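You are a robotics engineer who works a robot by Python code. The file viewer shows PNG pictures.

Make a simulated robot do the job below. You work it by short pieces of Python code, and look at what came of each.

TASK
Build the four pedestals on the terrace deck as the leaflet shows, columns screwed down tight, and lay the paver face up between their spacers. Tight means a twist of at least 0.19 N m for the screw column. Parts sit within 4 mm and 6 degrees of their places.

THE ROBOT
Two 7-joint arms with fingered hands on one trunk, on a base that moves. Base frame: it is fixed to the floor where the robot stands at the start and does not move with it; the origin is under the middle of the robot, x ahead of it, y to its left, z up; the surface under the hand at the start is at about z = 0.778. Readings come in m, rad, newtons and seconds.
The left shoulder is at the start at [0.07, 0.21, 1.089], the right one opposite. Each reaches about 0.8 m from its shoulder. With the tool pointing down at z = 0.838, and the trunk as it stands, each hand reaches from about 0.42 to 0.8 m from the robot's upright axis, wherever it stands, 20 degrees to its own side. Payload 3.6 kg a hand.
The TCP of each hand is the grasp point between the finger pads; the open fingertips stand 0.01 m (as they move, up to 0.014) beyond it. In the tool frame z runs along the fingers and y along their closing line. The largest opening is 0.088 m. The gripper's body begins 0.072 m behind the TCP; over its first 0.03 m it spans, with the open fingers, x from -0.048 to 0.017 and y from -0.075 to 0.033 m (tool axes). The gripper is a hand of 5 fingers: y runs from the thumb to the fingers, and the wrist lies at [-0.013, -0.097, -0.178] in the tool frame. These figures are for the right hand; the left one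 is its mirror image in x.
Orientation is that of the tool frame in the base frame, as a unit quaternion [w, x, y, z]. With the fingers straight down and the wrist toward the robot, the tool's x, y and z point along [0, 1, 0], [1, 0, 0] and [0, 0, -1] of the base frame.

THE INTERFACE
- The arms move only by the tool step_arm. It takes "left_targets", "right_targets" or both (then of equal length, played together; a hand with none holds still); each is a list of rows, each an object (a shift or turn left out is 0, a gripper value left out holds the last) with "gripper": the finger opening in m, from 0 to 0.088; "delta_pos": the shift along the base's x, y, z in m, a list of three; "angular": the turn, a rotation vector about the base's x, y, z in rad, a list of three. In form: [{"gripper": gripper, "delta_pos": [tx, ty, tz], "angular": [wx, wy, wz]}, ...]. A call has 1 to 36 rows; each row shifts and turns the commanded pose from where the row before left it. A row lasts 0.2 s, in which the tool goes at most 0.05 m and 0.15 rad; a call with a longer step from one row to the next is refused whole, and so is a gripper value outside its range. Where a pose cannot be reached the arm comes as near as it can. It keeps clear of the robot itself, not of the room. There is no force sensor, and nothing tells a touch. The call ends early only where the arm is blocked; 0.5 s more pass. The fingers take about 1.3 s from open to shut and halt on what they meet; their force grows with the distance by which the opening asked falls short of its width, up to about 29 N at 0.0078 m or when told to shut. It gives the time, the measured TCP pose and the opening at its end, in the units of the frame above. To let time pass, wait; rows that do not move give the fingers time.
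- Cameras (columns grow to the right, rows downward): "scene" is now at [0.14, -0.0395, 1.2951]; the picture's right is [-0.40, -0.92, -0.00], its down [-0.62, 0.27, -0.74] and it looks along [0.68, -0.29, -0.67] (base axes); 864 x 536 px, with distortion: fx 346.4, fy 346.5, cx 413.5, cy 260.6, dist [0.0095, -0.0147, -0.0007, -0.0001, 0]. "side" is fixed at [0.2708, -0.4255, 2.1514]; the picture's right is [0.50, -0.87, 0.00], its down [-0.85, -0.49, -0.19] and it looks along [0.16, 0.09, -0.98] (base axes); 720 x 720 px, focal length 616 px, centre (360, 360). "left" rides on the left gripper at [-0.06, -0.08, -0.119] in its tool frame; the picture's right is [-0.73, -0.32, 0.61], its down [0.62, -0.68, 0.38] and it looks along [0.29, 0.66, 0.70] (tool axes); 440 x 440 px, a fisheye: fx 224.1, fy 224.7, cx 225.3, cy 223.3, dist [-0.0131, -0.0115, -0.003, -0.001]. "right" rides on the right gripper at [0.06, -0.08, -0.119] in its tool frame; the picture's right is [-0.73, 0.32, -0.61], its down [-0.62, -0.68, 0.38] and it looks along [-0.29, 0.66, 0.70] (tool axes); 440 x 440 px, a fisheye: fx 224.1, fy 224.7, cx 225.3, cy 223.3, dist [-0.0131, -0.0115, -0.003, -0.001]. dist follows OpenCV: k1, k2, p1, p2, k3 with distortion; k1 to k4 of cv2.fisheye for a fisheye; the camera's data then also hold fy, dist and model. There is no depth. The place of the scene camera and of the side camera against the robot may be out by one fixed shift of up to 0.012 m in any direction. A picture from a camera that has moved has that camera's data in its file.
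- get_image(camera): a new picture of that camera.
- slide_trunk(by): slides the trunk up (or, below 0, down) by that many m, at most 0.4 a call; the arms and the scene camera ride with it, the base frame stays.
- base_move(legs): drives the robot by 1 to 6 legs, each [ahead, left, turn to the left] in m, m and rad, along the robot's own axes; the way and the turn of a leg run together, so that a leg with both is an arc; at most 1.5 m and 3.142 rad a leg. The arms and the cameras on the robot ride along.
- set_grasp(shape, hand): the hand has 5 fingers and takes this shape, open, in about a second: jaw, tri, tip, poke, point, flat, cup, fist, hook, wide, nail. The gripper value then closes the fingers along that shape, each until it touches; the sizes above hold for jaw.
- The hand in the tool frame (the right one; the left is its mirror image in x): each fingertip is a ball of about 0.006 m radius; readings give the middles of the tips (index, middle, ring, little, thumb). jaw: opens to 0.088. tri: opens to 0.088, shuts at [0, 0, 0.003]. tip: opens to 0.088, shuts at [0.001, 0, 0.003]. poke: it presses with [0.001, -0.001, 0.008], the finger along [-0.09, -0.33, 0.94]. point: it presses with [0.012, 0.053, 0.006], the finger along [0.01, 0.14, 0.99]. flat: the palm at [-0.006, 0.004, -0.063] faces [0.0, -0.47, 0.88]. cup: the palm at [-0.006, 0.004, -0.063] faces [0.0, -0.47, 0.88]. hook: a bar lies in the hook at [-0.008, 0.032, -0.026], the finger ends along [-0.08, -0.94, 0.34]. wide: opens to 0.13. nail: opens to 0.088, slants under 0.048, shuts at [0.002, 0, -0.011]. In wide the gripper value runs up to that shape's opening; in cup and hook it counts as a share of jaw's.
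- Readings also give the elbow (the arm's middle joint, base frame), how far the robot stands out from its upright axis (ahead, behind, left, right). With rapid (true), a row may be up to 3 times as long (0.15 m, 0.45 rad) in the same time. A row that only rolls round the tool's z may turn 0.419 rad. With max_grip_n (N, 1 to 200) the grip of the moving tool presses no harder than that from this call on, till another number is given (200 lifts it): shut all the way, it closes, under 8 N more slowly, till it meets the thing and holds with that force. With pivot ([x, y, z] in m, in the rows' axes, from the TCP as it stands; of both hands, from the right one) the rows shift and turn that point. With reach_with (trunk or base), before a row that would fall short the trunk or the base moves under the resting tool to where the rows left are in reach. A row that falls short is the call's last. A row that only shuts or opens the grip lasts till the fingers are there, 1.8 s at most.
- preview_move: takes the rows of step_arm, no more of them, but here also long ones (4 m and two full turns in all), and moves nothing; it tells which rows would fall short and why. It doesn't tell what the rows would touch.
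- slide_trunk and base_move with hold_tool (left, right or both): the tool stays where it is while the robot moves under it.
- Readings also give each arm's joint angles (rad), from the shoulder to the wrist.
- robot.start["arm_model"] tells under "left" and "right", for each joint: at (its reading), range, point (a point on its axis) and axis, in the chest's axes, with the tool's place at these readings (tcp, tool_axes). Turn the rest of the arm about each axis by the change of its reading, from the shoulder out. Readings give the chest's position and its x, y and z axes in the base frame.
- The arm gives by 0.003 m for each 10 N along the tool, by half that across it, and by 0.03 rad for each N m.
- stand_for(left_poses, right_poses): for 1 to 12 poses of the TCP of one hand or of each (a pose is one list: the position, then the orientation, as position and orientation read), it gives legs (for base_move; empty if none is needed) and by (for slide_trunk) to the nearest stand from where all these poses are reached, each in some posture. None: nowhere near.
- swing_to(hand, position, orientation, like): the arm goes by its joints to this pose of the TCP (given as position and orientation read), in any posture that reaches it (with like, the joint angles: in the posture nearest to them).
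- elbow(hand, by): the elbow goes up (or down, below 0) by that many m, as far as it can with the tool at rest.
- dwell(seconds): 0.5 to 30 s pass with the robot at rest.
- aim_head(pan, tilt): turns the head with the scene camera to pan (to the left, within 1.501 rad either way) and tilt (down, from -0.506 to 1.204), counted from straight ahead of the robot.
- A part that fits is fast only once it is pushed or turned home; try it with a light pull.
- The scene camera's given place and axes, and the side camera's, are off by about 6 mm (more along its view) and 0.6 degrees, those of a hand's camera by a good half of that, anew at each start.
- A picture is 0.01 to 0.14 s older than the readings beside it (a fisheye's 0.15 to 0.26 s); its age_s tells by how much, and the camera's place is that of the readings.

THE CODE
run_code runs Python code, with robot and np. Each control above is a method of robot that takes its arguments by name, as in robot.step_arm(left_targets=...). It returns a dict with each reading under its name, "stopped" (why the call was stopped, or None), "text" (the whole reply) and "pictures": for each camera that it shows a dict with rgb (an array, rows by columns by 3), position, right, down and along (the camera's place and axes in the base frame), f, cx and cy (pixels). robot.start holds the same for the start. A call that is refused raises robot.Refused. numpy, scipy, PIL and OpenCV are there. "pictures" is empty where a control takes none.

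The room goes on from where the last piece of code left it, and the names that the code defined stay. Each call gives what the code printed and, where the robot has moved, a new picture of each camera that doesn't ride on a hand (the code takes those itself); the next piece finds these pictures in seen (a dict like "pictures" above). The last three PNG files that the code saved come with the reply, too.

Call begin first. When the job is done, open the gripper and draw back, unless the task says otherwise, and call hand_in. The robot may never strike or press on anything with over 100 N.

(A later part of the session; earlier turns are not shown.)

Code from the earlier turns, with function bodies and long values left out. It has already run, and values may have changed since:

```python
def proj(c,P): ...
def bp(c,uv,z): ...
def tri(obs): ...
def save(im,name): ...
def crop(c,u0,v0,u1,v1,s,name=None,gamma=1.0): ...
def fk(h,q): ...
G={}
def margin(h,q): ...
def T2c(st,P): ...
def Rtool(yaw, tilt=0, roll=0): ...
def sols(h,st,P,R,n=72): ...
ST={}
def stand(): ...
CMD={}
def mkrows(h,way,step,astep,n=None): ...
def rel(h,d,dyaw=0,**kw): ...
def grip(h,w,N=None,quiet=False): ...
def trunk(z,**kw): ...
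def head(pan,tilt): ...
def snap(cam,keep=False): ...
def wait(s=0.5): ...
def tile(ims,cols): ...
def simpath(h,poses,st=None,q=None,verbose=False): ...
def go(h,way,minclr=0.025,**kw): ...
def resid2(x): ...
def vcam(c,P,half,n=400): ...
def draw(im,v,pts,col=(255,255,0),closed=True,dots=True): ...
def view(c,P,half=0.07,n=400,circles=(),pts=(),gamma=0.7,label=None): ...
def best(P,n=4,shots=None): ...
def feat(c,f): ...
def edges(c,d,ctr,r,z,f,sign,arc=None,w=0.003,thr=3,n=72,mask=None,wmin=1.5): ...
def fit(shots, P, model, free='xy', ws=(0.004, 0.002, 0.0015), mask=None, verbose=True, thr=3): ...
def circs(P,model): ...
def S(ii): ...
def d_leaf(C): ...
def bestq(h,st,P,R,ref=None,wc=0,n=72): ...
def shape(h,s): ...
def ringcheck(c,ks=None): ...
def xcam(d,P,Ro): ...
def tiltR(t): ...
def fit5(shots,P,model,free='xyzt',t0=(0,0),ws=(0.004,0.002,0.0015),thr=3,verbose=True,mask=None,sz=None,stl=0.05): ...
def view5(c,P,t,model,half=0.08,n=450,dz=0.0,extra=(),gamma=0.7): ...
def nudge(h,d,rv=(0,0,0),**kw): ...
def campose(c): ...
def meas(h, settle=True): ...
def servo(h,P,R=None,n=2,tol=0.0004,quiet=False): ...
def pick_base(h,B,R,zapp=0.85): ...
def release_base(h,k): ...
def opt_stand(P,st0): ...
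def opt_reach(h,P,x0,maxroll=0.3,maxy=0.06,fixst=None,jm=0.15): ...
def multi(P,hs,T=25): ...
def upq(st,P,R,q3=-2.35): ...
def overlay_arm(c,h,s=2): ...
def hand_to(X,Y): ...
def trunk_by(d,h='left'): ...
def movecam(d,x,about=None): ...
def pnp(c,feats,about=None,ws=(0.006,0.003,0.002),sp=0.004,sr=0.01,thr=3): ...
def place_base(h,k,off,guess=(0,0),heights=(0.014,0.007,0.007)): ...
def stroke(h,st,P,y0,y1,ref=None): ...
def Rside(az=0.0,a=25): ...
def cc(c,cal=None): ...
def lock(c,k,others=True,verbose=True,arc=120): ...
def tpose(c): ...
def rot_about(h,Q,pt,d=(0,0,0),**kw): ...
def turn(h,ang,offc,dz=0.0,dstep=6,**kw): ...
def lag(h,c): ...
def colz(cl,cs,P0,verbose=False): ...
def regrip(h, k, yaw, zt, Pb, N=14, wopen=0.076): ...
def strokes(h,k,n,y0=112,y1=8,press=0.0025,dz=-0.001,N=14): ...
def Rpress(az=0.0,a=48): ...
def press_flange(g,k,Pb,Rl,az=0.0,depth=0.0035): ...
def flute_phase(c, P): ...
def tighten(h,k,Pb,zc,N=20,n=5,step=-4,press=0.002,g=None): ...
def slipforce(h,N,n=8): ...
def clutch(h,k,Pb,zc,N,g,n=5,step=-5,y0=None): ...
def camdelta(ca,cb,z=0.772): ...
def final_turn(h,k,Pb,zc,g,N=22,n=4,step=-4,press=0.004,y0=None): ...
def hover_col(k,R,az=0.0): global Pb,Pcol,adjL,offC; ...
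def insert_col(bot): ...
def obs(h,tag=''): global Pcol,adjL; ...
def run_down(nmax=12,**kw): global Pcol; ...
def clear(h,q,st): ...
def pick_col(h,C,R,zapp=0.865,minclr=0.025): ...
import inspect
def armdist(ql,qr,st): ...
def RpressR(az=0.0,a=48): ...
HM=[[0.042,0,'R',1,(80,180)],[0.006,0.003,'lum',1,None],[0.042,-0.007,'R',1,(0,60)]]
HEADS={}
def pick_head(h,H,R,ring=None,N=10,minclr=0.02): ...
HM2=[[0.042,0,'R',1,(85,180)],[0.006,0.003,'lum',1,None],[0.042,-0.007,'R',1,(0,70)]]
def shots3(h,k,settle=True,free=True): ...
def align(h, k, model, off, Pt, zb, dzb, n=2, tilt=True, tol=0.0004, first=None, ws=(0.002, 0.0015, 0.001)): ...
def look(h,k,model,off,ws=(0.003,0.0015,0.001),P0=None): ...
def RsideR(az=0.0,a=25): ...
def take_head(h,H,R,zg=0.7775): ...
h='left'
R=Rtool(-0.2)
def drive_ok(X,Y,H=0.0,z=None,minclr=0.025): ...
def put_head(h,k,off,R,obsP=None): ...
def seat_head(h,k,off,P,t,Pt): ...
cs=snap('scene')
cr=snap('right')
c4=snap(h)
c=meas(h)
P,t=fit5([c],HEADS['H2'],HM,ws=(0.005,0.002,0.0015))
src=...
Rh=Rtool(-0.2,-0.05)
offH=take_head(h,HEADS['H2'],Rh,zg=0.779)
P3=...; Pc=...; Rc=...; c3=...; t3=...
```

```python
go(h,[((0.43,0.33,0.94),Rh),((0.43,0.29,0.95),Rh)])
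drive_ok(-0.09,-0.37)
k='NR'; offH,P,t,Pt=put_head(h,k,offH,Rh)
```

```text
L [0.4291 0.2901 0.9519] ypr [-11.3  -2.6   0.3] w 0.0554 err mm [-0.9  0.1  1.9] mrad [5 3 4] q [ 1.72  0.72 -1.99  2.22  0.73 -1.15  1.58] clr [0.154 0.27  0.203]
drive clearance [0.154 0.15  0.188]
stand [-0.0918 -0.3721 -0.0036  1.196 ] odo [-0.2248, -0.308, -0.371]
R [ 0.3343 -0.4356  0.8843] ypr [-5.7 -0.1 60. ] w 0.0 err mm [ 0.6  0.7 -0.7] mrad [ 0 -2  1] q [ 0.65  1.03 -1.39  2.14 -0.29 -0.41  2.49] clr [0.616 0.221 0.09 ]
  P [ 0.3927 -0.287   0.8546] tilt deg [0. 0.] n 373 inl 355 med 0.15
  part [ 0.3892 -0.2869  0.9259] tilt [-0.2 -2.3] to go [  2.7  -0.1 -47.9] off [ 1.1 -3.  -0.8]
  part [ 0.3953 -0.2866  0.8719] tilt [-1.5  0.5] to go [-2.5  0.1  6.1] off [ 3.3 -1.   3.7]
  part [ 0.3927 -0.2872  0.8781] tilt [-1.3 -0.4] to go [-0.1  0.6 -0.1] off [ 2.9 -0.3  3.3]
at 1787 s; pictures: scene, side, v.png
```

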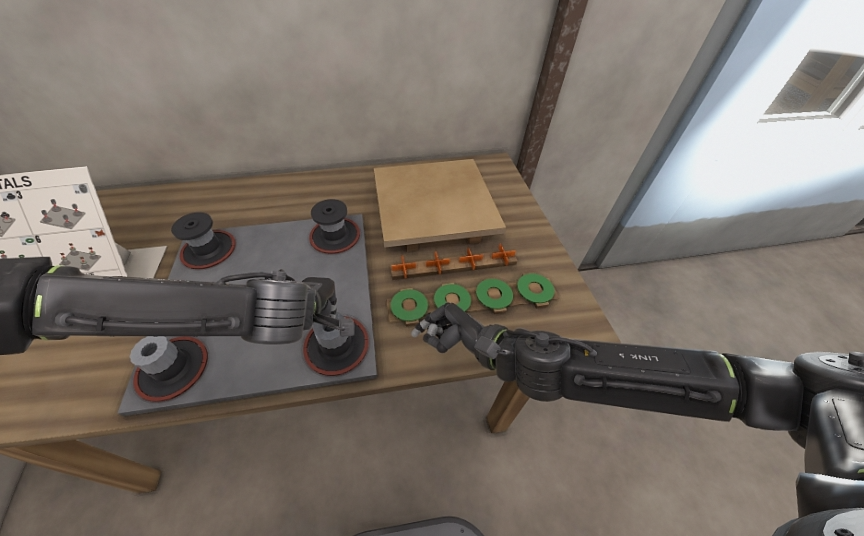

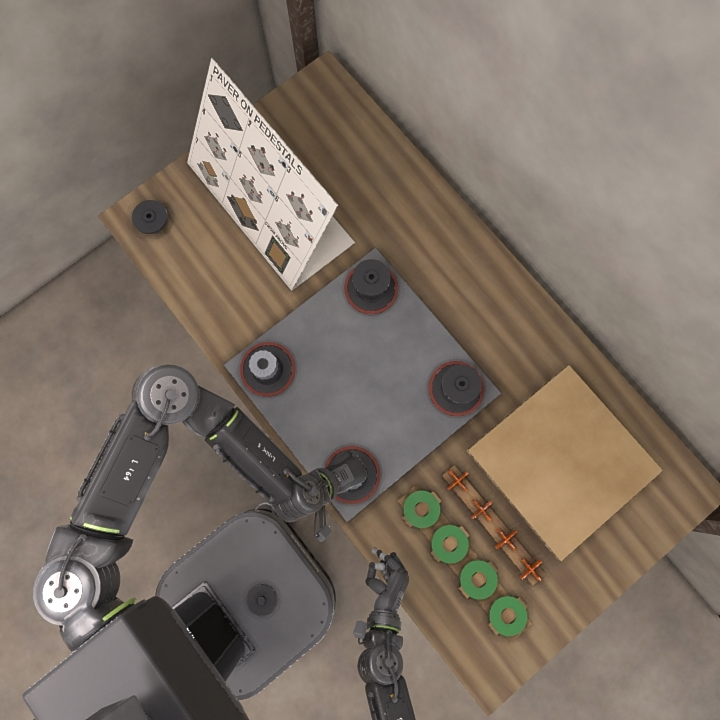

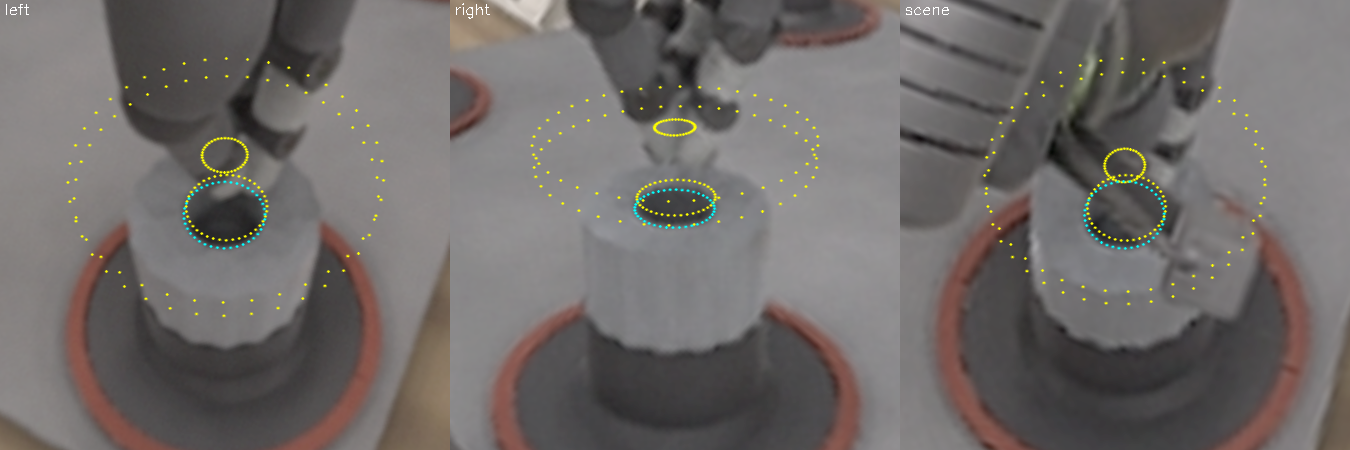

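```python
cs=snap('side'); print(ST.keys()); 
for k_ in ST:
    if 'finger' not in k_: print(k_,ST[k_])
head(0,1.2); c2=snap('scene')
save(tile([crop(cs,150,490,370,710,3),crop(c2,250,316,580,536,3)],2),'v.png')
```

```text
dict_keys(['stopped', 'text', 'clock', 'left_position', 'left_orientation', 'left_grip_width', 'left_shape', 'left_fingertips', 'left_joint angles', 'left_elbow', 'right_position', 'right_orientation', 'right_grip_width', 'right_shape', 'right_fingertips', 'right_joint angles', 'right_elbow', 'trunk travel left (down, up)', 'robot x, y, heading', 'stands out', 'chest position', 'chest axes', 'head pan, tilt', 'pictures'])
stopped None
text clock: 1786.7
left_position: [0.2617, -0.4124, 0.88]
left_orientation: [0.0, 0.877, 0.48, 0.011]
left_grip_width: 0.0
left_shape: wide
left_fingertips: [[-0.0054, 0.0031, 0.0034], [0.0085, 0.0016, 0.003], [0.0234, 0.0026, -0.0003], [0.0362, 0.0035, -0.0095], [0.0011, -0.0022, 0.0014]]
left_joint angles: [1.566, 0.623, -2.056, 2.04, 0.597, -1.073, 1.609]
left_elbow: [0.223, -0.094, 1.1862]
right_position: [0.1544, -0.527, 0.8842]
right_orientation: [-0.261, 0.738, 0.454, 0.426]
right_grip_width: 0.0
right_shape: poke
right_fingertips: [[0.002, 0.0001, 0.0018], [-0.0076, -0.0033, -0.0388], [-0.0211, -0.0057, -0.0467], [-0.0304, -0.0072, -0.0524], [0.005, -0.0039, -0.0354]]
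right_joint angles: [0.648, 1.023, -1.393, 2.126, -0.309, -0.408, 2.508]
right_elbow: [-0.2146, -0.806, 1.0565]
trunk travel left (down, up): [-0.736, 0.204]
robot x, y, heading: [-0.2248, -0.3079, -0.371]
stands out: [0.523, 0.267, 0.44, 0.524]
chest position: [-0.2196, -0.313, 1.2006]
chest axes: [[0.931, -0.3651, -0.0013], [0.3651, 0.931, 0.0002], [0.0011, -0.0007, 1.0]]
head pan, tilt: [-0.15, 0.848]
clock 1786.7
left_position [0.2617, -0.4124, 0.88]
left_orientation [0.0, 0.877, 0.48, 0.011]
left_grip_width 0.0
left_shape wide
left_joint angles [1.566, 0.623, -2.056, 2.04, 0.597, -1.073, 1.609]
left_elbow [0.223, -0.094, 1.1862]
right_position [0.1544, -0.527, 0.8842]
right_orientation [-0.261, 0.738, 0.454, 0.426]
right_grip_width 0.0
right_shape poke
right_joint angles [0.648, 1.023, -1.393, 2.126, -0.309, -0.408, 2.508]
right_elbow [-0.2146, -0.806, 1.0565]
trunk travel left (down, up) [-0.736, 0.204]
robot x, y, heading [-0.2248, -0.3079, -0.371]
stands out [0.523, 0.267, 0.44, 0.524]
chest position [-0.2196, -0.313, 1.2006]
chest axes [[0.931, -0.3651, -0.0013], [0.3651, 0.931, 0.0002], [0.0011, -0.0007, 1.0]]
head pan, tilt [-0.15, 0.848]
pictures {}
at 1788 s; pictures: scene, side, v.png
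```

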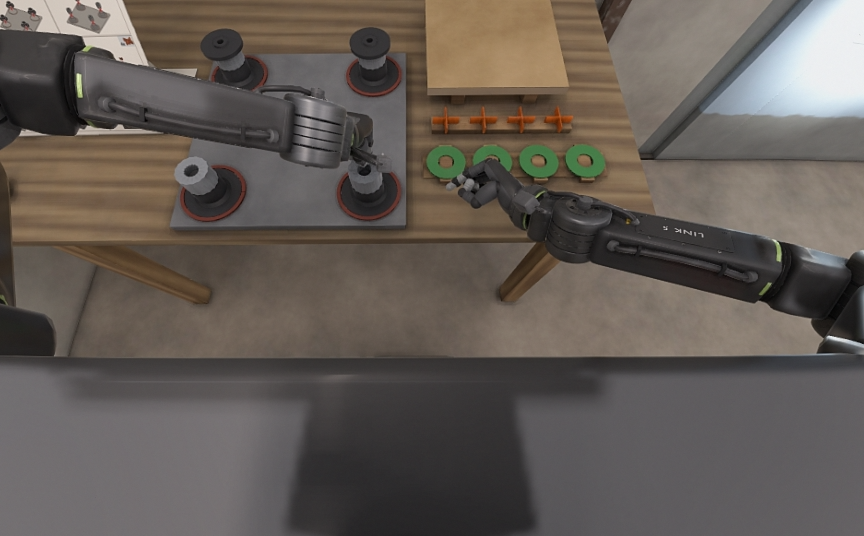

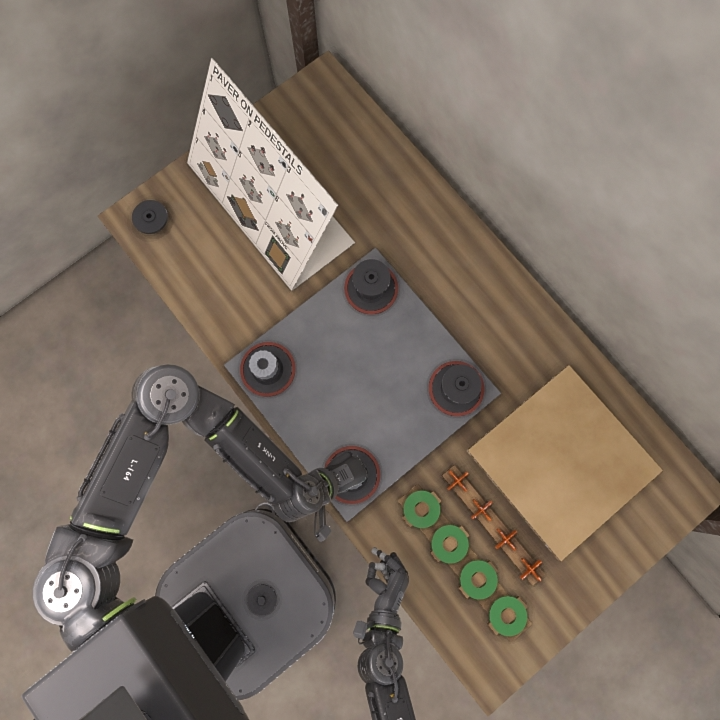

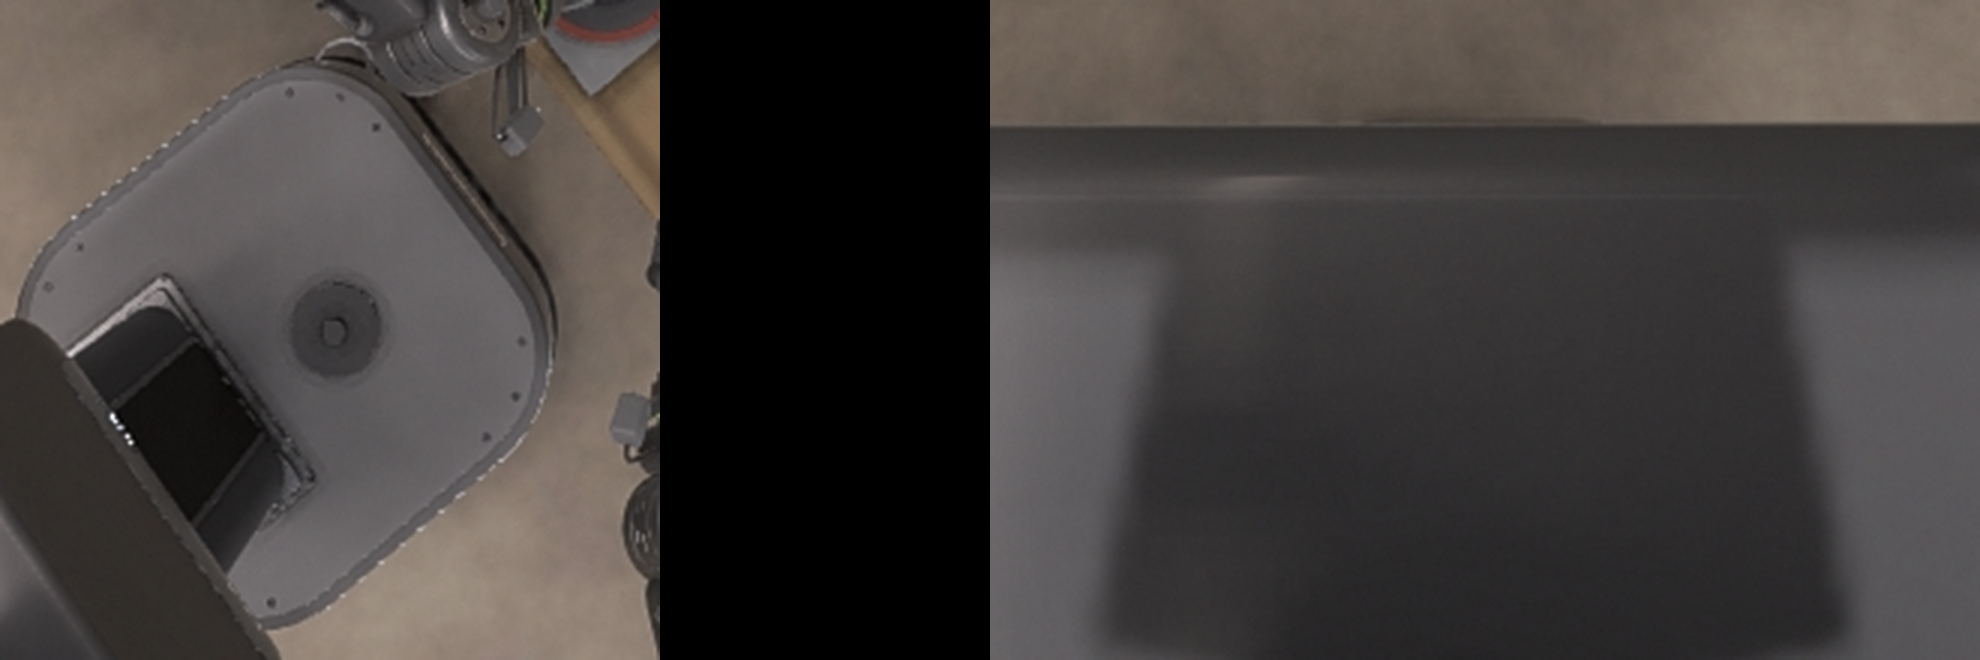

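```python
rel('left',(0,0,0.08),quiet=True); st=stand(); head(-0.15,0.85)
cs=snap('side'); d=cc(cs)
for z in (0.2,0.25,0.3,0.35,0.4):
    P0=bp(d,np.array([[262.3,599.8]]),z)[0]; e=proj(d,P0+np.array([[0,0.042,0],[0,-0.042,0]])); print(z,np.round(T2c(st,P0),3),np.round(np.linalg.norm(e[0]-e[1]),1))
P0=bp(d,np.array([[262.3,599.8]]),0.3)[0]
Pf,M=fit([cs],P0,[[0.042,0,'lum',1,None]],'xyr',ws=(0.008,0.005)); print(T2c(st,Pf))
# plate corners (screws) for height
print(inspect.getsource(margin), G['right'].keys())
for zc in (0.9,0.97,1.04):
  for y in (90,120,150):
    s_=(st[0],st[1],st[2],zc); Q=sols('right',s_,np.array([*P0[:2],0.32]),Rtool(np.radians(y)),24); Q=Q[margin('right',Q)>0.15] if len(Q) else Q
    print(zc,y,len(Q))
    for q in Q[::2]: print('    ',np.round(q,2),round(margin('right',q),2),'elbow',np.round(fk('right',q)[2][3],2))
```

```text
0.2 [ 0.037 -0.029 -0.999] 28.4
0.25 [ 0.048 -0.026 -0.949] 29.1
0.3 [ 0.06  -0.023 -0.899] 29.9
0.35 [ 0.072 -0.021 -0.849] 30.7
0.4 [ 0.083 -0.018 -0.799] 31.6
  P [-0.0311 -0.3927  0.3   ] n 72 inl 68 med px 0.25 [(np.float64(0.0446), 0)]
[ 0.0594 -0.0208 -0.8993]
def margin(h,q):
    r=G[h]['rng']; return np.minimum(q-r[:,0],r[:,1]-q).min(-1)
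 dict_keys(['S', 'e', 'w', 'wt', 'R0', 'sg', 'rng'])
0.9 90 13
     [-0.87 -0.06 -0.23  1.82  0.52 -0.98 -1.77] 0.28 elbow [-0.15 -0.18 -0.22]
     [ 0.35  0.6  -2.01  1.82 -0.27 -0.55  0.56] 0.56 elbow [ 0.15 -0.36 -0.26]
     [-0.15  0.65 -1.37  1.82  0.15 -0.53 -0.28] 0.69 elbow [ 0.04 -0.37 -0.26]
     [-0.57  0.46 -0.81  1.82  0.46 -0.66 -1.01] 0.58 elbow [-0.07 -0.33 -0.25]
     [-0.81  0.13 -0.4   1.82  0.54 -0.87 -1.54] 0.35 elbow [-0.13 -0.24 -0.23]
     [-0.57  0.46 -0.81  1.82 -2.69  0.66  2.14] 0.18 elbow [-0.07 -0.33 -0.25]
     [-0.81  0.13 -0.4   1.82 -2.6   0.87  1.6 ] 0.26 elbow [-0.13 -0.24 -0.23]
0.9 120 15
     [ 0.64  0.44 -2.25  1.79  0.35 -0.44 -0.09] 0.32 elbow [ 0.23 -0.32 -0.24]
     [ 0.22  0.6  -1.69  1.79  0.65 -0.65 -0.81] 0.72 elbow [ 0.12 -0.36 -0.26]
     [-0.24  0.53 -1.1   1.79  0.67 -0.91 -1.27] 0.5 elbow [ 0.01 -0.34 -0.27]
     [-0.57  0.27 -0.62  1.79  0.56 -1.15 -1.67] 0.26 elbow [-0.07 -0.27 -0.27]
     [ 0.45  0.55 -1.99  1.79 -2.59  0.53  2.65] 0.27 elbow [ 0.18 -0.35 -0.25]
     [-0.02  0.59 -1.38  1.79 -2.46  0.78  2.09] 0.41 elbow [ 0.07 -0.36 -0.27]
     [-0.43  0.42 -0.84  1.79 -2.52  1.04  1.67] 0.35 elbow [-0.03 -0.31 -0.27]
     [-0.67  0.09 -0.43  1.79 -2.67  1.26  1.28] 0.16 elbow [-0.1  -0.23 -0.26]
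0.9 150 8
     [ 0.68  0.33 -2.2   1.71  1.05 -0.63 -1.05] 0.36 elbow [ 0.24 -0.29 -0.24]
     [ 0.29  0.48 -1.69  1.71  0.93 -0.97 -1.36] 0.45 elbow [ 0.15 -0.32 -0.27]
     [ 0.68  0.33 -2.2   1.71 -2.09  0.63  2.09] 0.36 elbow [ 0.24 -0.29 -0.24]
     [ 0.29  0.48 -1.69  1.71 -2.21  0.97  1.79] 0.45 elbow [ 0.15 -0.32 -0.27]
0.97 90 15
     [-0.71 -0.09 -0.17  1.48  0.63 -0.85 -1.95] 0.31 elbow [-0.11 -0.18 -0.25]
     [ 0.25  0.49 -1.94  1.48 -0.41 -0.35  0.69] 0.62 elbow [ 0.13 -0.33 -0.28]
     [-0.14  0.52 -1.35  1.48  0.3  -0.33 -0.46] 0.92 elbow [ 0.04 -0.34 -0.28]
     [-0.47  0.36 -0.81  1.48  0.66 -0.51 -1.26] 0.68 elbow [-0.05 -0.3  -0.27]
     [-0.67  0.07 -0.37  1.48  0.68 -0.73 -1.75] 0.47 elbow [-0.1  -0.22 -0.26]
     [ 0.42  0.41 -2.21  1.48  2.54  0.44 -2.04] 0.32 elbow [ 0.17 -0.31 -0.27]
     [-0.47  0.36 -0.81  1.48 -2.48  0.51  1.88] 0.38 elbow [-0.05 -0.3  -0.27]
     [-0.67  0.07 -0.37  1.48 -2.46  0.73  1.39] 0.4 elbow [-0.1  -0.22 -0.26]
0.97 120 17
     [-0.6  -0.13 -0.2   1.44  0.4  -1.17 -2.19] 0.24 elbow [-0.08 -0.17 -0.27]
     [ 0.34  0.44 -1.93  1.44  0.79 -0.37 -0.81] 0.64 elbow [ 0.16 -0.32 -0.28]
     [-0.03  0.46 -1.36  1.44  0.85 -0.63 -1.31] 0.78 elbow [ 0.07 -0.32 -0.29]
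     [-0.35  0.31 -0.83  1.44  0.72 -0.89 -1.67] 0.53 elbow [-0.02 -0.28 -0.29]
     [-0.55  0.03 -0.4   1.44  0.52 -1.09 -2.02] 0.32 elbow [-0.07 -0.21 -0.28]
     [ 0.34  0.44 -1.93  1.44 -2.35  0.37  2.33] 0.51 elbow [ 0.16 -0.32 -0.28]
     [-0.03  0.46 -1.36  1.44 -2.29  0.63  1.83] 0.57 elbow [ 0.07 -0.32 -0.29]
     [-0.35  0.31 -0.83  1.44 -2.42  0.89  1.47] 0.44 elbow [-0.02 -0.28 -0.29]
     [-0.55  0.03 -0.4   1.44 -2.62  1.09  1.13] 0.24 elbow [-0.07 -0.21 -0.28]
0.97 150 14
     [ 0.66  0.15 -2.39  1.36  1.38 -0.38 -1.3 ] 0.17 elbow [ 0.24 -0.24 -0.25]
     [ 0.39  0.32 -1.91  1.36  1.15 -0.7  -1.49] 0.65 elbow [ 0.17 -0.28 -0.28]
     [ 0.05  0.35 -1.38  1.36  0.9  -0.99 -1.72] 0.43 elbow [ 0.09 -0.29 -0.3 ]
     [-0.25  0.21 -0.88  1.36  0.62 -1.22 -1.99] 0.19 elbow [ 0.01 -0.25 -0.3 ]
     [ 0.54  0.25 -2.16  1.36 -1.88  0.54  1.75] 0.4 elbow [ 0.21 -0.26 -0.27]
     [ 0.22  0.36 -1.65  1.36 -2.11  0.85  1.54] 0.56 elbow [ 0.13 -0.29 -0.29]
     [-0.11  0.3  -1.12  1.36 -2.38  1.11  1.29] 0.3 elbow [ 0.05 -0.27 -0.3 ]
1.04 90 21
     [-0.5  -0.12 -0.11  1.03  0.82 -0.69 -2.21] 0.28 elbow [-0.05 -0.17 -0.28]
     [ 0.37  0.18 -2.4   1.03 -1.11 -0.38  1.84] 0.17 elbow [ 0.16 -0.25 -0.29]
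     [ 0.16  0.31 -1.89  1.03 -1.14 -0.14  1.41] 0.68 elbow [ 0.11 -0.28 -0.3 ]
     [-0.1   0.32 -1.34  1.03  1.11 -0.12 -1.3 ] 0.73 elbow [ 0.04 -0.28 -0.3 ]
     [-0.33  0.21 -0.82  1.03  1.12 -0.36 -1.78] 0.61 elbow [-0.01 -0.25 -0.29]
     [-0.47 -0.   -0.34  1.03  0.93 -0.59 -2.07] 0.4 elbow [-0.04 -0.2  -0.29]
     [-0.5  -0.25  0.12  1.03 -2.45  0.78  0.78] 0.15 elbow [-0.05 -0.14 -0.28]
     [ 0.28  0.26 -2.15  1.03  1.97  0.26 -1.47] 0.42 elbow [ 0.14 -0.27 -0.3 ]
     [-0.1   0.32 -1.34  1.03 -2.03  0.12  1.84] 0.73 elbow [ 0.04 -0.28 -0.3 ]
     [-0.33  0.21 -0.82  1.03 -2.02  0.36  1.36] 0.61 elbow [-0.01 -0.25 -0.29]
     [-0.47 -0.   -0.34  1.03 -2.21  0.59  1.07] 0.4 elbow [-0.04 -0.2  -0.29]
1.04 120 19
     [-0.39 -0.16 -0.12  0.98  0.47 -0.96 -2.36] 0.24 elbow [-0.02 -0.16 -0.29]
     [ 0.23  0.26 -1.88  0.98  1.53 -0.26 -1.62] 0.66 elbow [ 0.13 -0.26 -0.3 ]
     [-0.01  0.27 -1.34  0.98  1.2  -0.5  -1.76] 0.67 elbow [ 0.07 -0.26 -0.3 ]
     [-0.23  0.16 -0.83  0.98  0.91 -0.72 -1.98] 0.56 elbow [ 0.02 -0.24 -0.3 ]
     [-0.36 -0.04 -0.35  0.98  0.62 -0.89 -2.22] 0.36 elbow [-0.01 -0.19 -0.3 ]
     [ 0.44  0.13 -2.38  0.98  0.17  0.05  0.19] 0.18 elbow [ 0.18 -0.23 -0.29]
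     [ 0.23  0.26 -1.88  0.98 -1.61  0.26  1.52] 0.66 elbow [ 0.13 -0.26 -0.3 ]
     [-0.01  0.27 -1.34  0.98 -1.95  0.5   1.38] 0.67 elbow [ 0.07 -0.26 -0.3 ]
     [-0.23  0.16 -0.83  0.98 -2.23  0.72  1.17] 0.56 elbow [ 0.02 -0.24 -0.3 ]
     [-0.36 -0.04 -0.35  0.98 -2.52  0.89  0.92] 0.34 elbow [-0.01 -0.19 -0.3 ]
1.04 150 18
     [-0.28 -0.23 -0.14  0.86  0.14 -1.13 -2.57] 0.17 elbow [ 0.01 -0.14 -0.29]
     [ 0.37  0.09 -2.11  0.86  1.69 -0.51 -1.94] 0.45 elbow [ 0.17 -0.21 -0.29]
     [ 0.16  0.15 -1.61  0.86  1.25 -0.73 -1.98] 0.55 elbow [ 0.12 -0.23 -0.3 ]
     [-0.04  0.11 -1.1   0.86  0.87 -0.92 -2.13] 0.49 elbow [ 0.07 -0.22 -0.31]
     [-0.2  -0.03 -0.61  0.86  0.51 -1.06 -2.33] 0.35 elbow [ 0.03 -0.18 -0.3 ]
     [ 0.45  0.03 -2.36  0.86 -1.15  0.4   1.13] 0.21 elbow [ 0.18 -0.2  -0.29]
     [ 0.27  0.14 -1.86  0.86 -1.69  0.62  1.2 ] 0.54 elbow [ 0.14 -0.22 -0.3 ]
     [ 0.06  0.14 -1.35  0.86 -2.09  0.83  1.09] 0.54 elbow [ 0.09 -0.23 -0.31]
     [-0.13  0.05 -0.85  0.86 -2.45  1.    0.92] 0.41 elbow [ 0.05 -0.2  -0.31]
at 1790 s; pictures: scene, side
```

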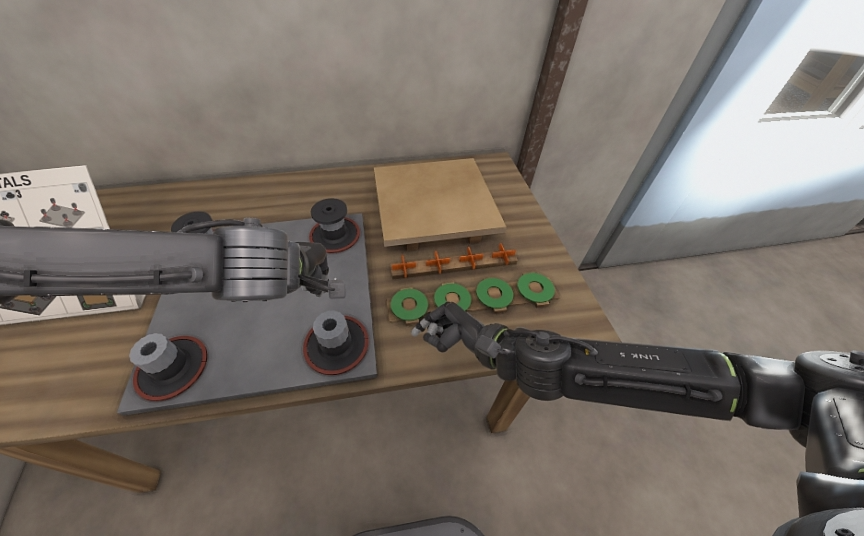

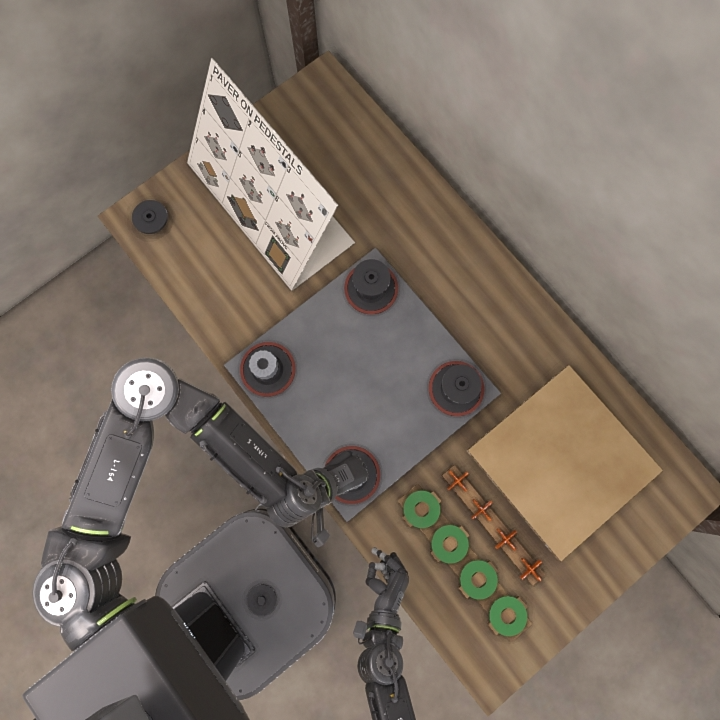

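```python
go('left',[((0.40,-0.20,1.10),Rtool(-0.3))]); shape('right','tri'); grip('right',0.05,12); meas('right')
Rb=Rtool(np.radians(105))
way=[((0.22,-0.46,0.87),Rtool(np.radians(30),0,0.8)),((0.15,-0.45,0.76),Rtool(np.radians(80),0,0.3)),((0.08,-0.43,0.62),Rb),((0.02,-0.41,0.55),Rb)]
rows,poses=mkrows('right',way,.03,.1); print(simpath('right',poses,verbose=True)); print(len(rows),robot.preview_move(right_targets=rows[:36])['text'][:500])
```

```text
L [ 0.4003 -0.2025  1.1011] ypr [-17.2  -0.2  -0.1] w 0.0 err mm [ 0.3 -2.5  1.1] mrad [-3 -3  0] q [ 2.04  1.01 -1.85  2.14  1.34 -1.1   0.92] clr [0.406 0.343 0.35 ]
right tri [[0.0056, 0.0497, 0.003], [-0.0087, 0.047, 0.0038], [-0.0211, -0.0057, -0.0467], [-0.0304, -0.0072, -0.0524], [0.0001, -0.0498, 0.0021]] 0.0815
R [ 0.3346 -0.4354  0.8842] ypr [-5.7 -0.1 60. ] w 0.0506 err mm [ 0.9  0.9 -0.8] mrad [ 0 -2  1] q [ 0.64  1.02 -1.39  2.12 -0.31 -0.4   2.51] clr [0.614 0.219 0.09 ]
[ 0.318 -0.439  0.882] [ 0.72  1.07 -1.49  2.14 -0.33 -0.33  2.5 ] [0.621 0.231 0.09 ]
[ 0.302 -0.443  0.88 ] [ 0.78  1.11 -1.55  2.15 -0.28 -0.26  2.41] [0.625 0.24  0.09 ]
[ 0.286 -0.446  0.878] [ 0.84  1.13 -1.63  2.17 -0.19 -0.2   2.29] [0.629 0.248 0.09 ]
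[ 0.269 -0.45   0.876] [ 0.99  1.15 -1.79  2.18 -0.21 -0.15  2.29] [0.633 0.255 0.09 ]
[ 0.253 -0.453  0.874] [ 1.15  1.15 -1.97  2.19 -0.26 -0.11  2.31] [0.637 0.261 0.09 ]
[ 0.236 -0.457  0.872] [ 1.29  1.14 -2.14  2.21 -0.37 -0.07  2.39] [0.642 0.267 0.09 ]
[ 0.22 -0.46  0.87] [ 1.43  1.12 -2.29  2.22 -0.64 -0.04  2.63] [0.647 0.271 1.   ]
jump [-0.04 -0.02  0.03 -0.02  1.63  0.02 -1.72]
[ 0.213 -0.459  0.859] [ 1.39  1.1  -2.26  2.2   0.99 -0.02  0.91] [0.643 0.266 1.   ]
[ 0.206 -0.458  0.848] [ 1.45  1.04 -2.35  2.18  1.2   0.01  0.63] [0.64  0.261 1.   ]
[ 0.199 -0.457  0.837] [ 1.49  0.97 -2.42  2.16  1.25  0.04  0.52] [0.638 0.256 1.   ]
[ 0.192 -0.456  0.826] [ 1.48  0.93 -2.44  2.15  1.12  0.03  0.58] [0.636 0.25  1.   ]
[ 0.185 -0.455  0.815] [ 1.48  0.88 -2.46  2.13  1.11  0.02  0.52] [0.634 0.245 1.   ]
[ 0.178 -0.454  0.804] [ 1.44  0.86 -2.43  2.12  1.5  -0.02  0.04] [0.633 0.24  1.   ]
[ 0.171 -0.453  0.793] [ 1.38  0.86 -2.37  2.11  1.37 -0.1   0.07] [0.633 0.235 1.   ]
[ 0.164 -0.452  0.782] [ 1.34  0.83 -2.35  2.1   1.26 -0.15  0.09] [0.633 0.231 1.   ]
[ 0.157 -0.451  0.771] [ 1.31  0.81 -2.33  2.09  1.18 -0.2   0.09] [0.635 0.227 1.   ]
[ 0.15 -0.45  0.76] [ 1.27  0.78 -2.31  2.08  1.1  -0.25  0.08] [0.637 0.223 1.   ]
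[ 0.138 -0.447  0.737] [ 1.19  0.75 -2.29  2.04  0.96 -0.25  0.1 ] [0.641 0.226 1.   ]
[ 0.127 -0.443  0.713] [ 1.1   0.72 -2.27  1.99  0.84 -0.25  0.09] [0.647 0.231 1.   ]
[ 0.115 -0.44   0.69 ] [ 1.02  0.68 -2.25  1.93  0.73 -0.26  0.08] [0.654 0.237 1.   ]
[ 0.103 -0.437  0.667] [ 0.94  0.65 -2.24  1.87  0.64 -0.26  0.05] [0.662 0.243 1.   ]
[ 0.092 -0.433  0.643] [ 0.87  0.61 -2.22  1.81  0.56 -0.25  0.01] [0.672 0.249 1.   ]
[ 0.08 -0.43  0.62] [ 0.79  0.58 -2.2   1.73  0.49 -0.25 -0.04] [0.683 0.255 1.   ]
[ 0.065 -0.425  0.602] [ 0.7   0.56 -2.16  1.67  0.47 -0.25 -0.07] [0.693 0.264 1.   ]
[ 0.05  -0.42   0.585] [ 0.62  0.54 -2.11  1.6   0.46 -0.24 -0.11] [0.702 0.273 1.   ]
[ 0.035 -0.415  0.568] [ 0.53  0.51 -2.06  1.52  0.46 -0.23 -0.16] [0.713 0.282 1.   ]
[ 0.02 -0.41  0.55] [ 0.47  0.47 -2.05  1.44  0.39 -0.2  -0.12] [0.723 0.292 1.   ]
(array([0.6212, 0.2234, 0.0902]), np.float64(0.1068711742517281), array([ 0.4715,  0.4703, -2.0492,  1.4409,  0.3945, -0.1988, -0.1222]))
27 every row is in reach
right fingertips at the last pose, as now bent (base frame): [[-0.135, -0.359, 0.546], [-0.121, -0.36, 0.546], [-0.111, -0.398, 0.597], [-0.102, -0.4, 0.603], [-0.135, -0.422, 0.548]]
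at 1795 s; pictures: scene, side
```

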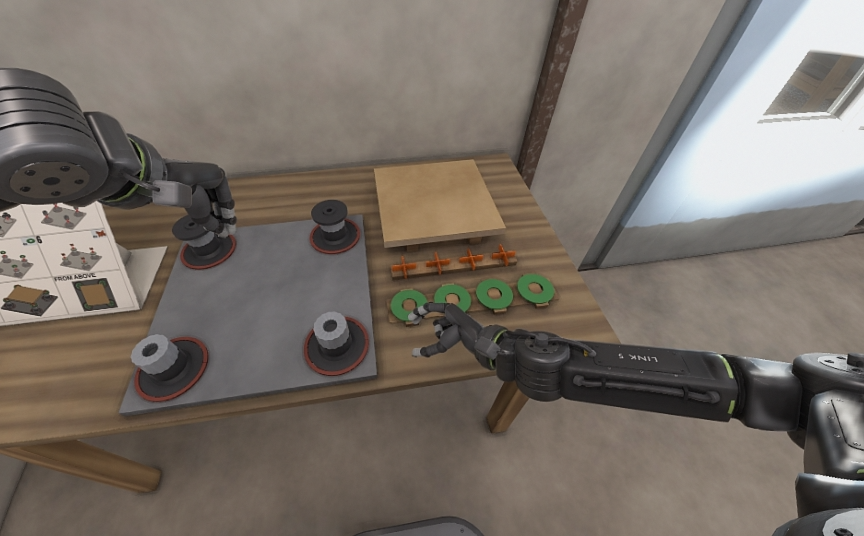

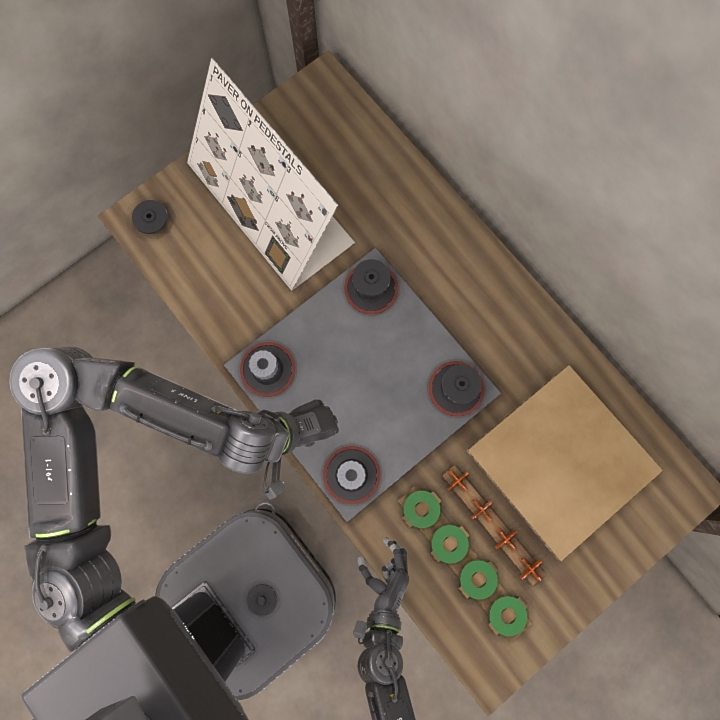

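```python
way=[((0.27,-0.45,0.88),Rtool(np.radians(25),0,0.3)),((0.17,-0.45,0.82),Rtool(np.radians(65))),((0.09,-0.43,0.65),Rb),((0.02,-0.41,0.55),Rb)]
for w_ in way: go('right',[w_])
c=meas('right'); save(crop(c,0,0,440,440,2,gamma=0.7),'v.png')
```

```text
R [ 0.2693 -0.4521  0.8819] ypr [25.1  0.3 17.2] w 0.051 err mm [-0.7 -2.1  1.9] mrad [-2  5  2] q [ 1.44  0.95 -2.08  2.37  0.4  -0.76  1.57] clr [0.623 0.242 0.125]
R [ 0.1682 -0.4503  0.8215] ypr [65.1  0.2  0.3] w 0.051 err mm [-1.8 -0.3  1.5] mrad [-2  6  3] q [ 1.29  0.9  -2.22  2.45  0.19 -0.74  0.96] clr [0.635 0.258 1.   ]
R [ 0.0898 -0.4326  0.6525] ypr [104.9   0.3   0.4] w 0.051 err mm [-0.2 -2.6  2.5] mrad [-6  6 -2] q [ 1.02  0.51 -2.42  1.86  0.09 -0.26  0.56] clr [0.674 0.249 1.   ]
R [ 0.0203 -0.4131  0.5494] ypr [104.9   0.3   0.4] w 0.051 err mm [ 0.3 -3.1 -0.6] mrad [-6  6 -2] q [ 0.59  0.41 -2.24  1.45 -0.08 -0.19  0.51] clr [0.724 0.292 1.   ]
at 1805 s; pictures: scene, side, v.png
```

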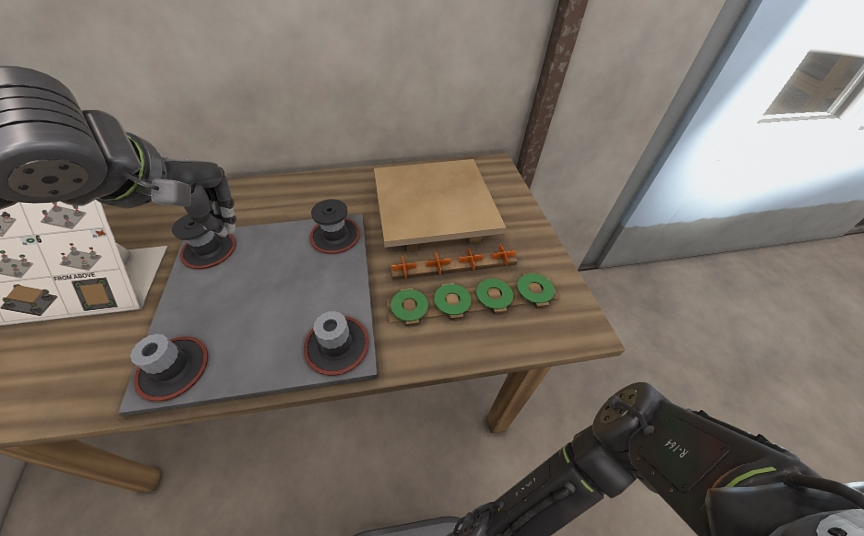

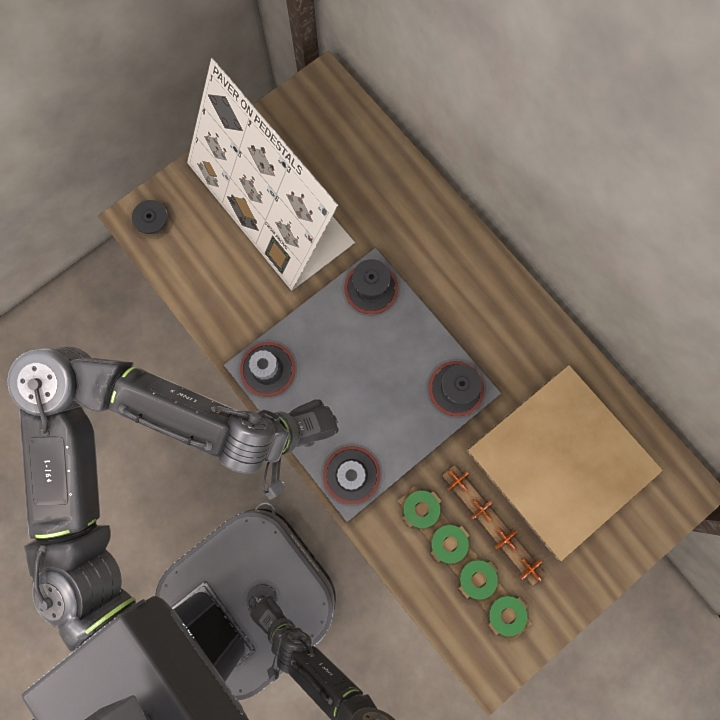

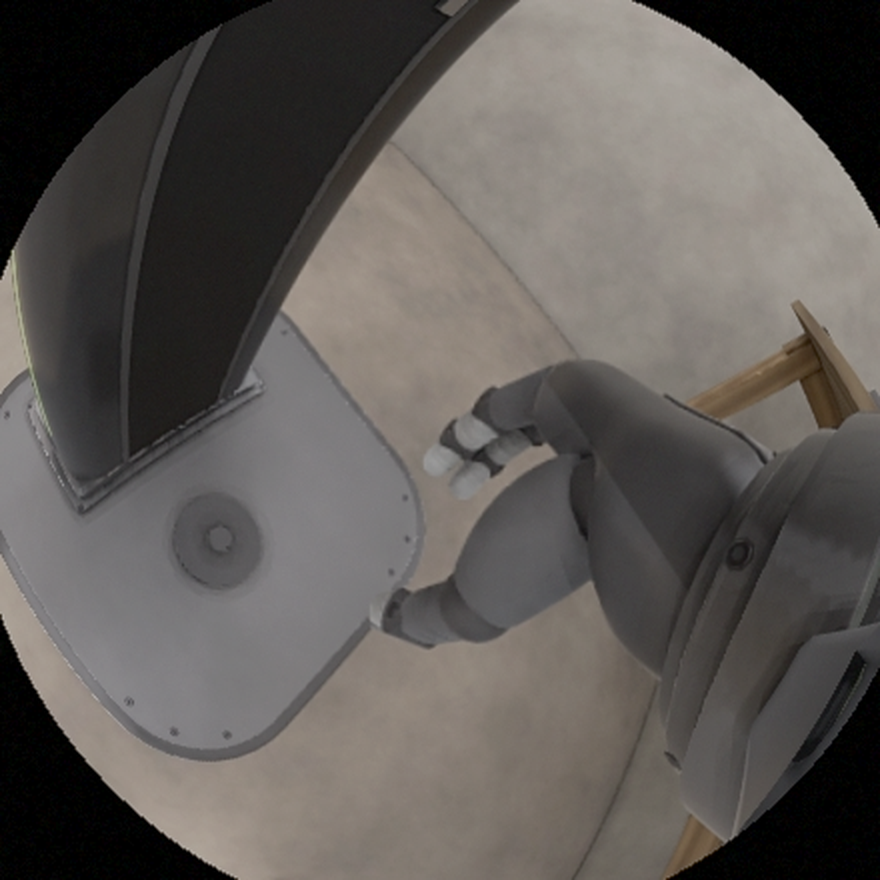

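```python
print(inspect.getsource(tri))
UM=[[0.042,0,'lum',1,(60,180)],[0.042,-0.0073,'lum',1,(0,50)]]
X0=tri([cc(c),cc(cs)],[(109,270),(262.3,599.8)]); print(X0)
X0=np.array(X0[0] if isinstance(X0,tuple) else X0)
Pu,_=fit([c],X0,UM,'xyz',ws=(0.008,0.004,0.003)); Pu2,_=fit([c,cs],X0,UM,'xyz',ws=(0.008,0.004,0.003))
go('right',[((Pu2[0]+0.01,Pu2[1]-0.01,0.56),Rb)])
trunk(1.09); c2=meas('right'); meas('left',settle=False)
Pu,_=fit([c2],Pu2,UM,'xyz',ws=(0.008,0.004,0.002))
save(tile([view(c,Pu,0.07,500,circs(Pu,UM)),view(c2,Pu,0.07,500,circs(Pu,UM)),view(c2,Pu,0.07,500)],3),'v.png')
```

```text
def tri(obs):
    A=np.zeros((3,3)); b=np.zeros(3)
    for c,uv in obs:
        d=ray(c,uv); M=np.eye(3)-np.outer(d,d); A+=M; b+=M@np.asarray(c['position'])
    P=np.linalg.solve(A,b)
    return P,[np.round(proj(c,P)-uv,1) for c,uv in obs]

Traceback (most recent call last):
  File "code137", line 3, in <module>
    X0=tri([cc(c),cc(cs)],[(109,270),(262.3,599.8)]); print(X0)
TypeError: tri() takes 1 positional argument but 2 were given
at 1805 s; pictures: none, as the robot has not moved
```

```python
X0,er=tri([(cc(c),np.array([109,270.])),(cc(cs),np.array([262.3,599.8]))]); print(X0,er)
Pu,_=fit([c],X0,UM,'xyz',ws=(0.008,0.004,0.003)); Pu2,_=fit([c,cs],X0,UM,'xyz',ws=(0.008,0.004,0.003))
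assert Pu2[2]<0.39
go('right',[((Pu2[0]+0.01,Pu2[1]-0.01,0.56),Rb)])
trunk(1.09); c2=meas('right'); meas('left',settle=False)
Pu,_=fit([c2],Pu2,UM,'xyz',ws=(0.008,0.004,0.002))
save(tile([view(c,Pu,0.07,500,circs(Pu,UM)),view(c2,Pu,0.07,500,circs(Pu,UM)),view(c2,Pu,0.07,500)],3),'v.png')
```

```text
[-0.0408 -0.3966  0.2609] [array([0.1, 0.8]), array([-0.5,  0.1])]
  P [-0.0416 -0.4024  0.2867] n 68 inl 52 med px 0.3 
  P [-0.0402 -0.3984  0.2674] n 91 inl 60 med px 0.32 
R [-0.0285 -0.4065  0.5586] ypr [104.9   0.1  -0.3] w 0.051 err mm [ 1.6  1.9 -1.4] mrad [ 0 -6 -2] q [ 0.48  0.44 -2.21  1.53 -0.22 -0.3   0.55] clr [0.754 0.333 1.   ]
stand [-0.0923 -0.3713 -0.0037  1.0906]
  P [-0.0453 -0.4026  0.2825] n 59 inl 53 med px 0.16
at 1808 s; pictures: scene, side, v.png
```

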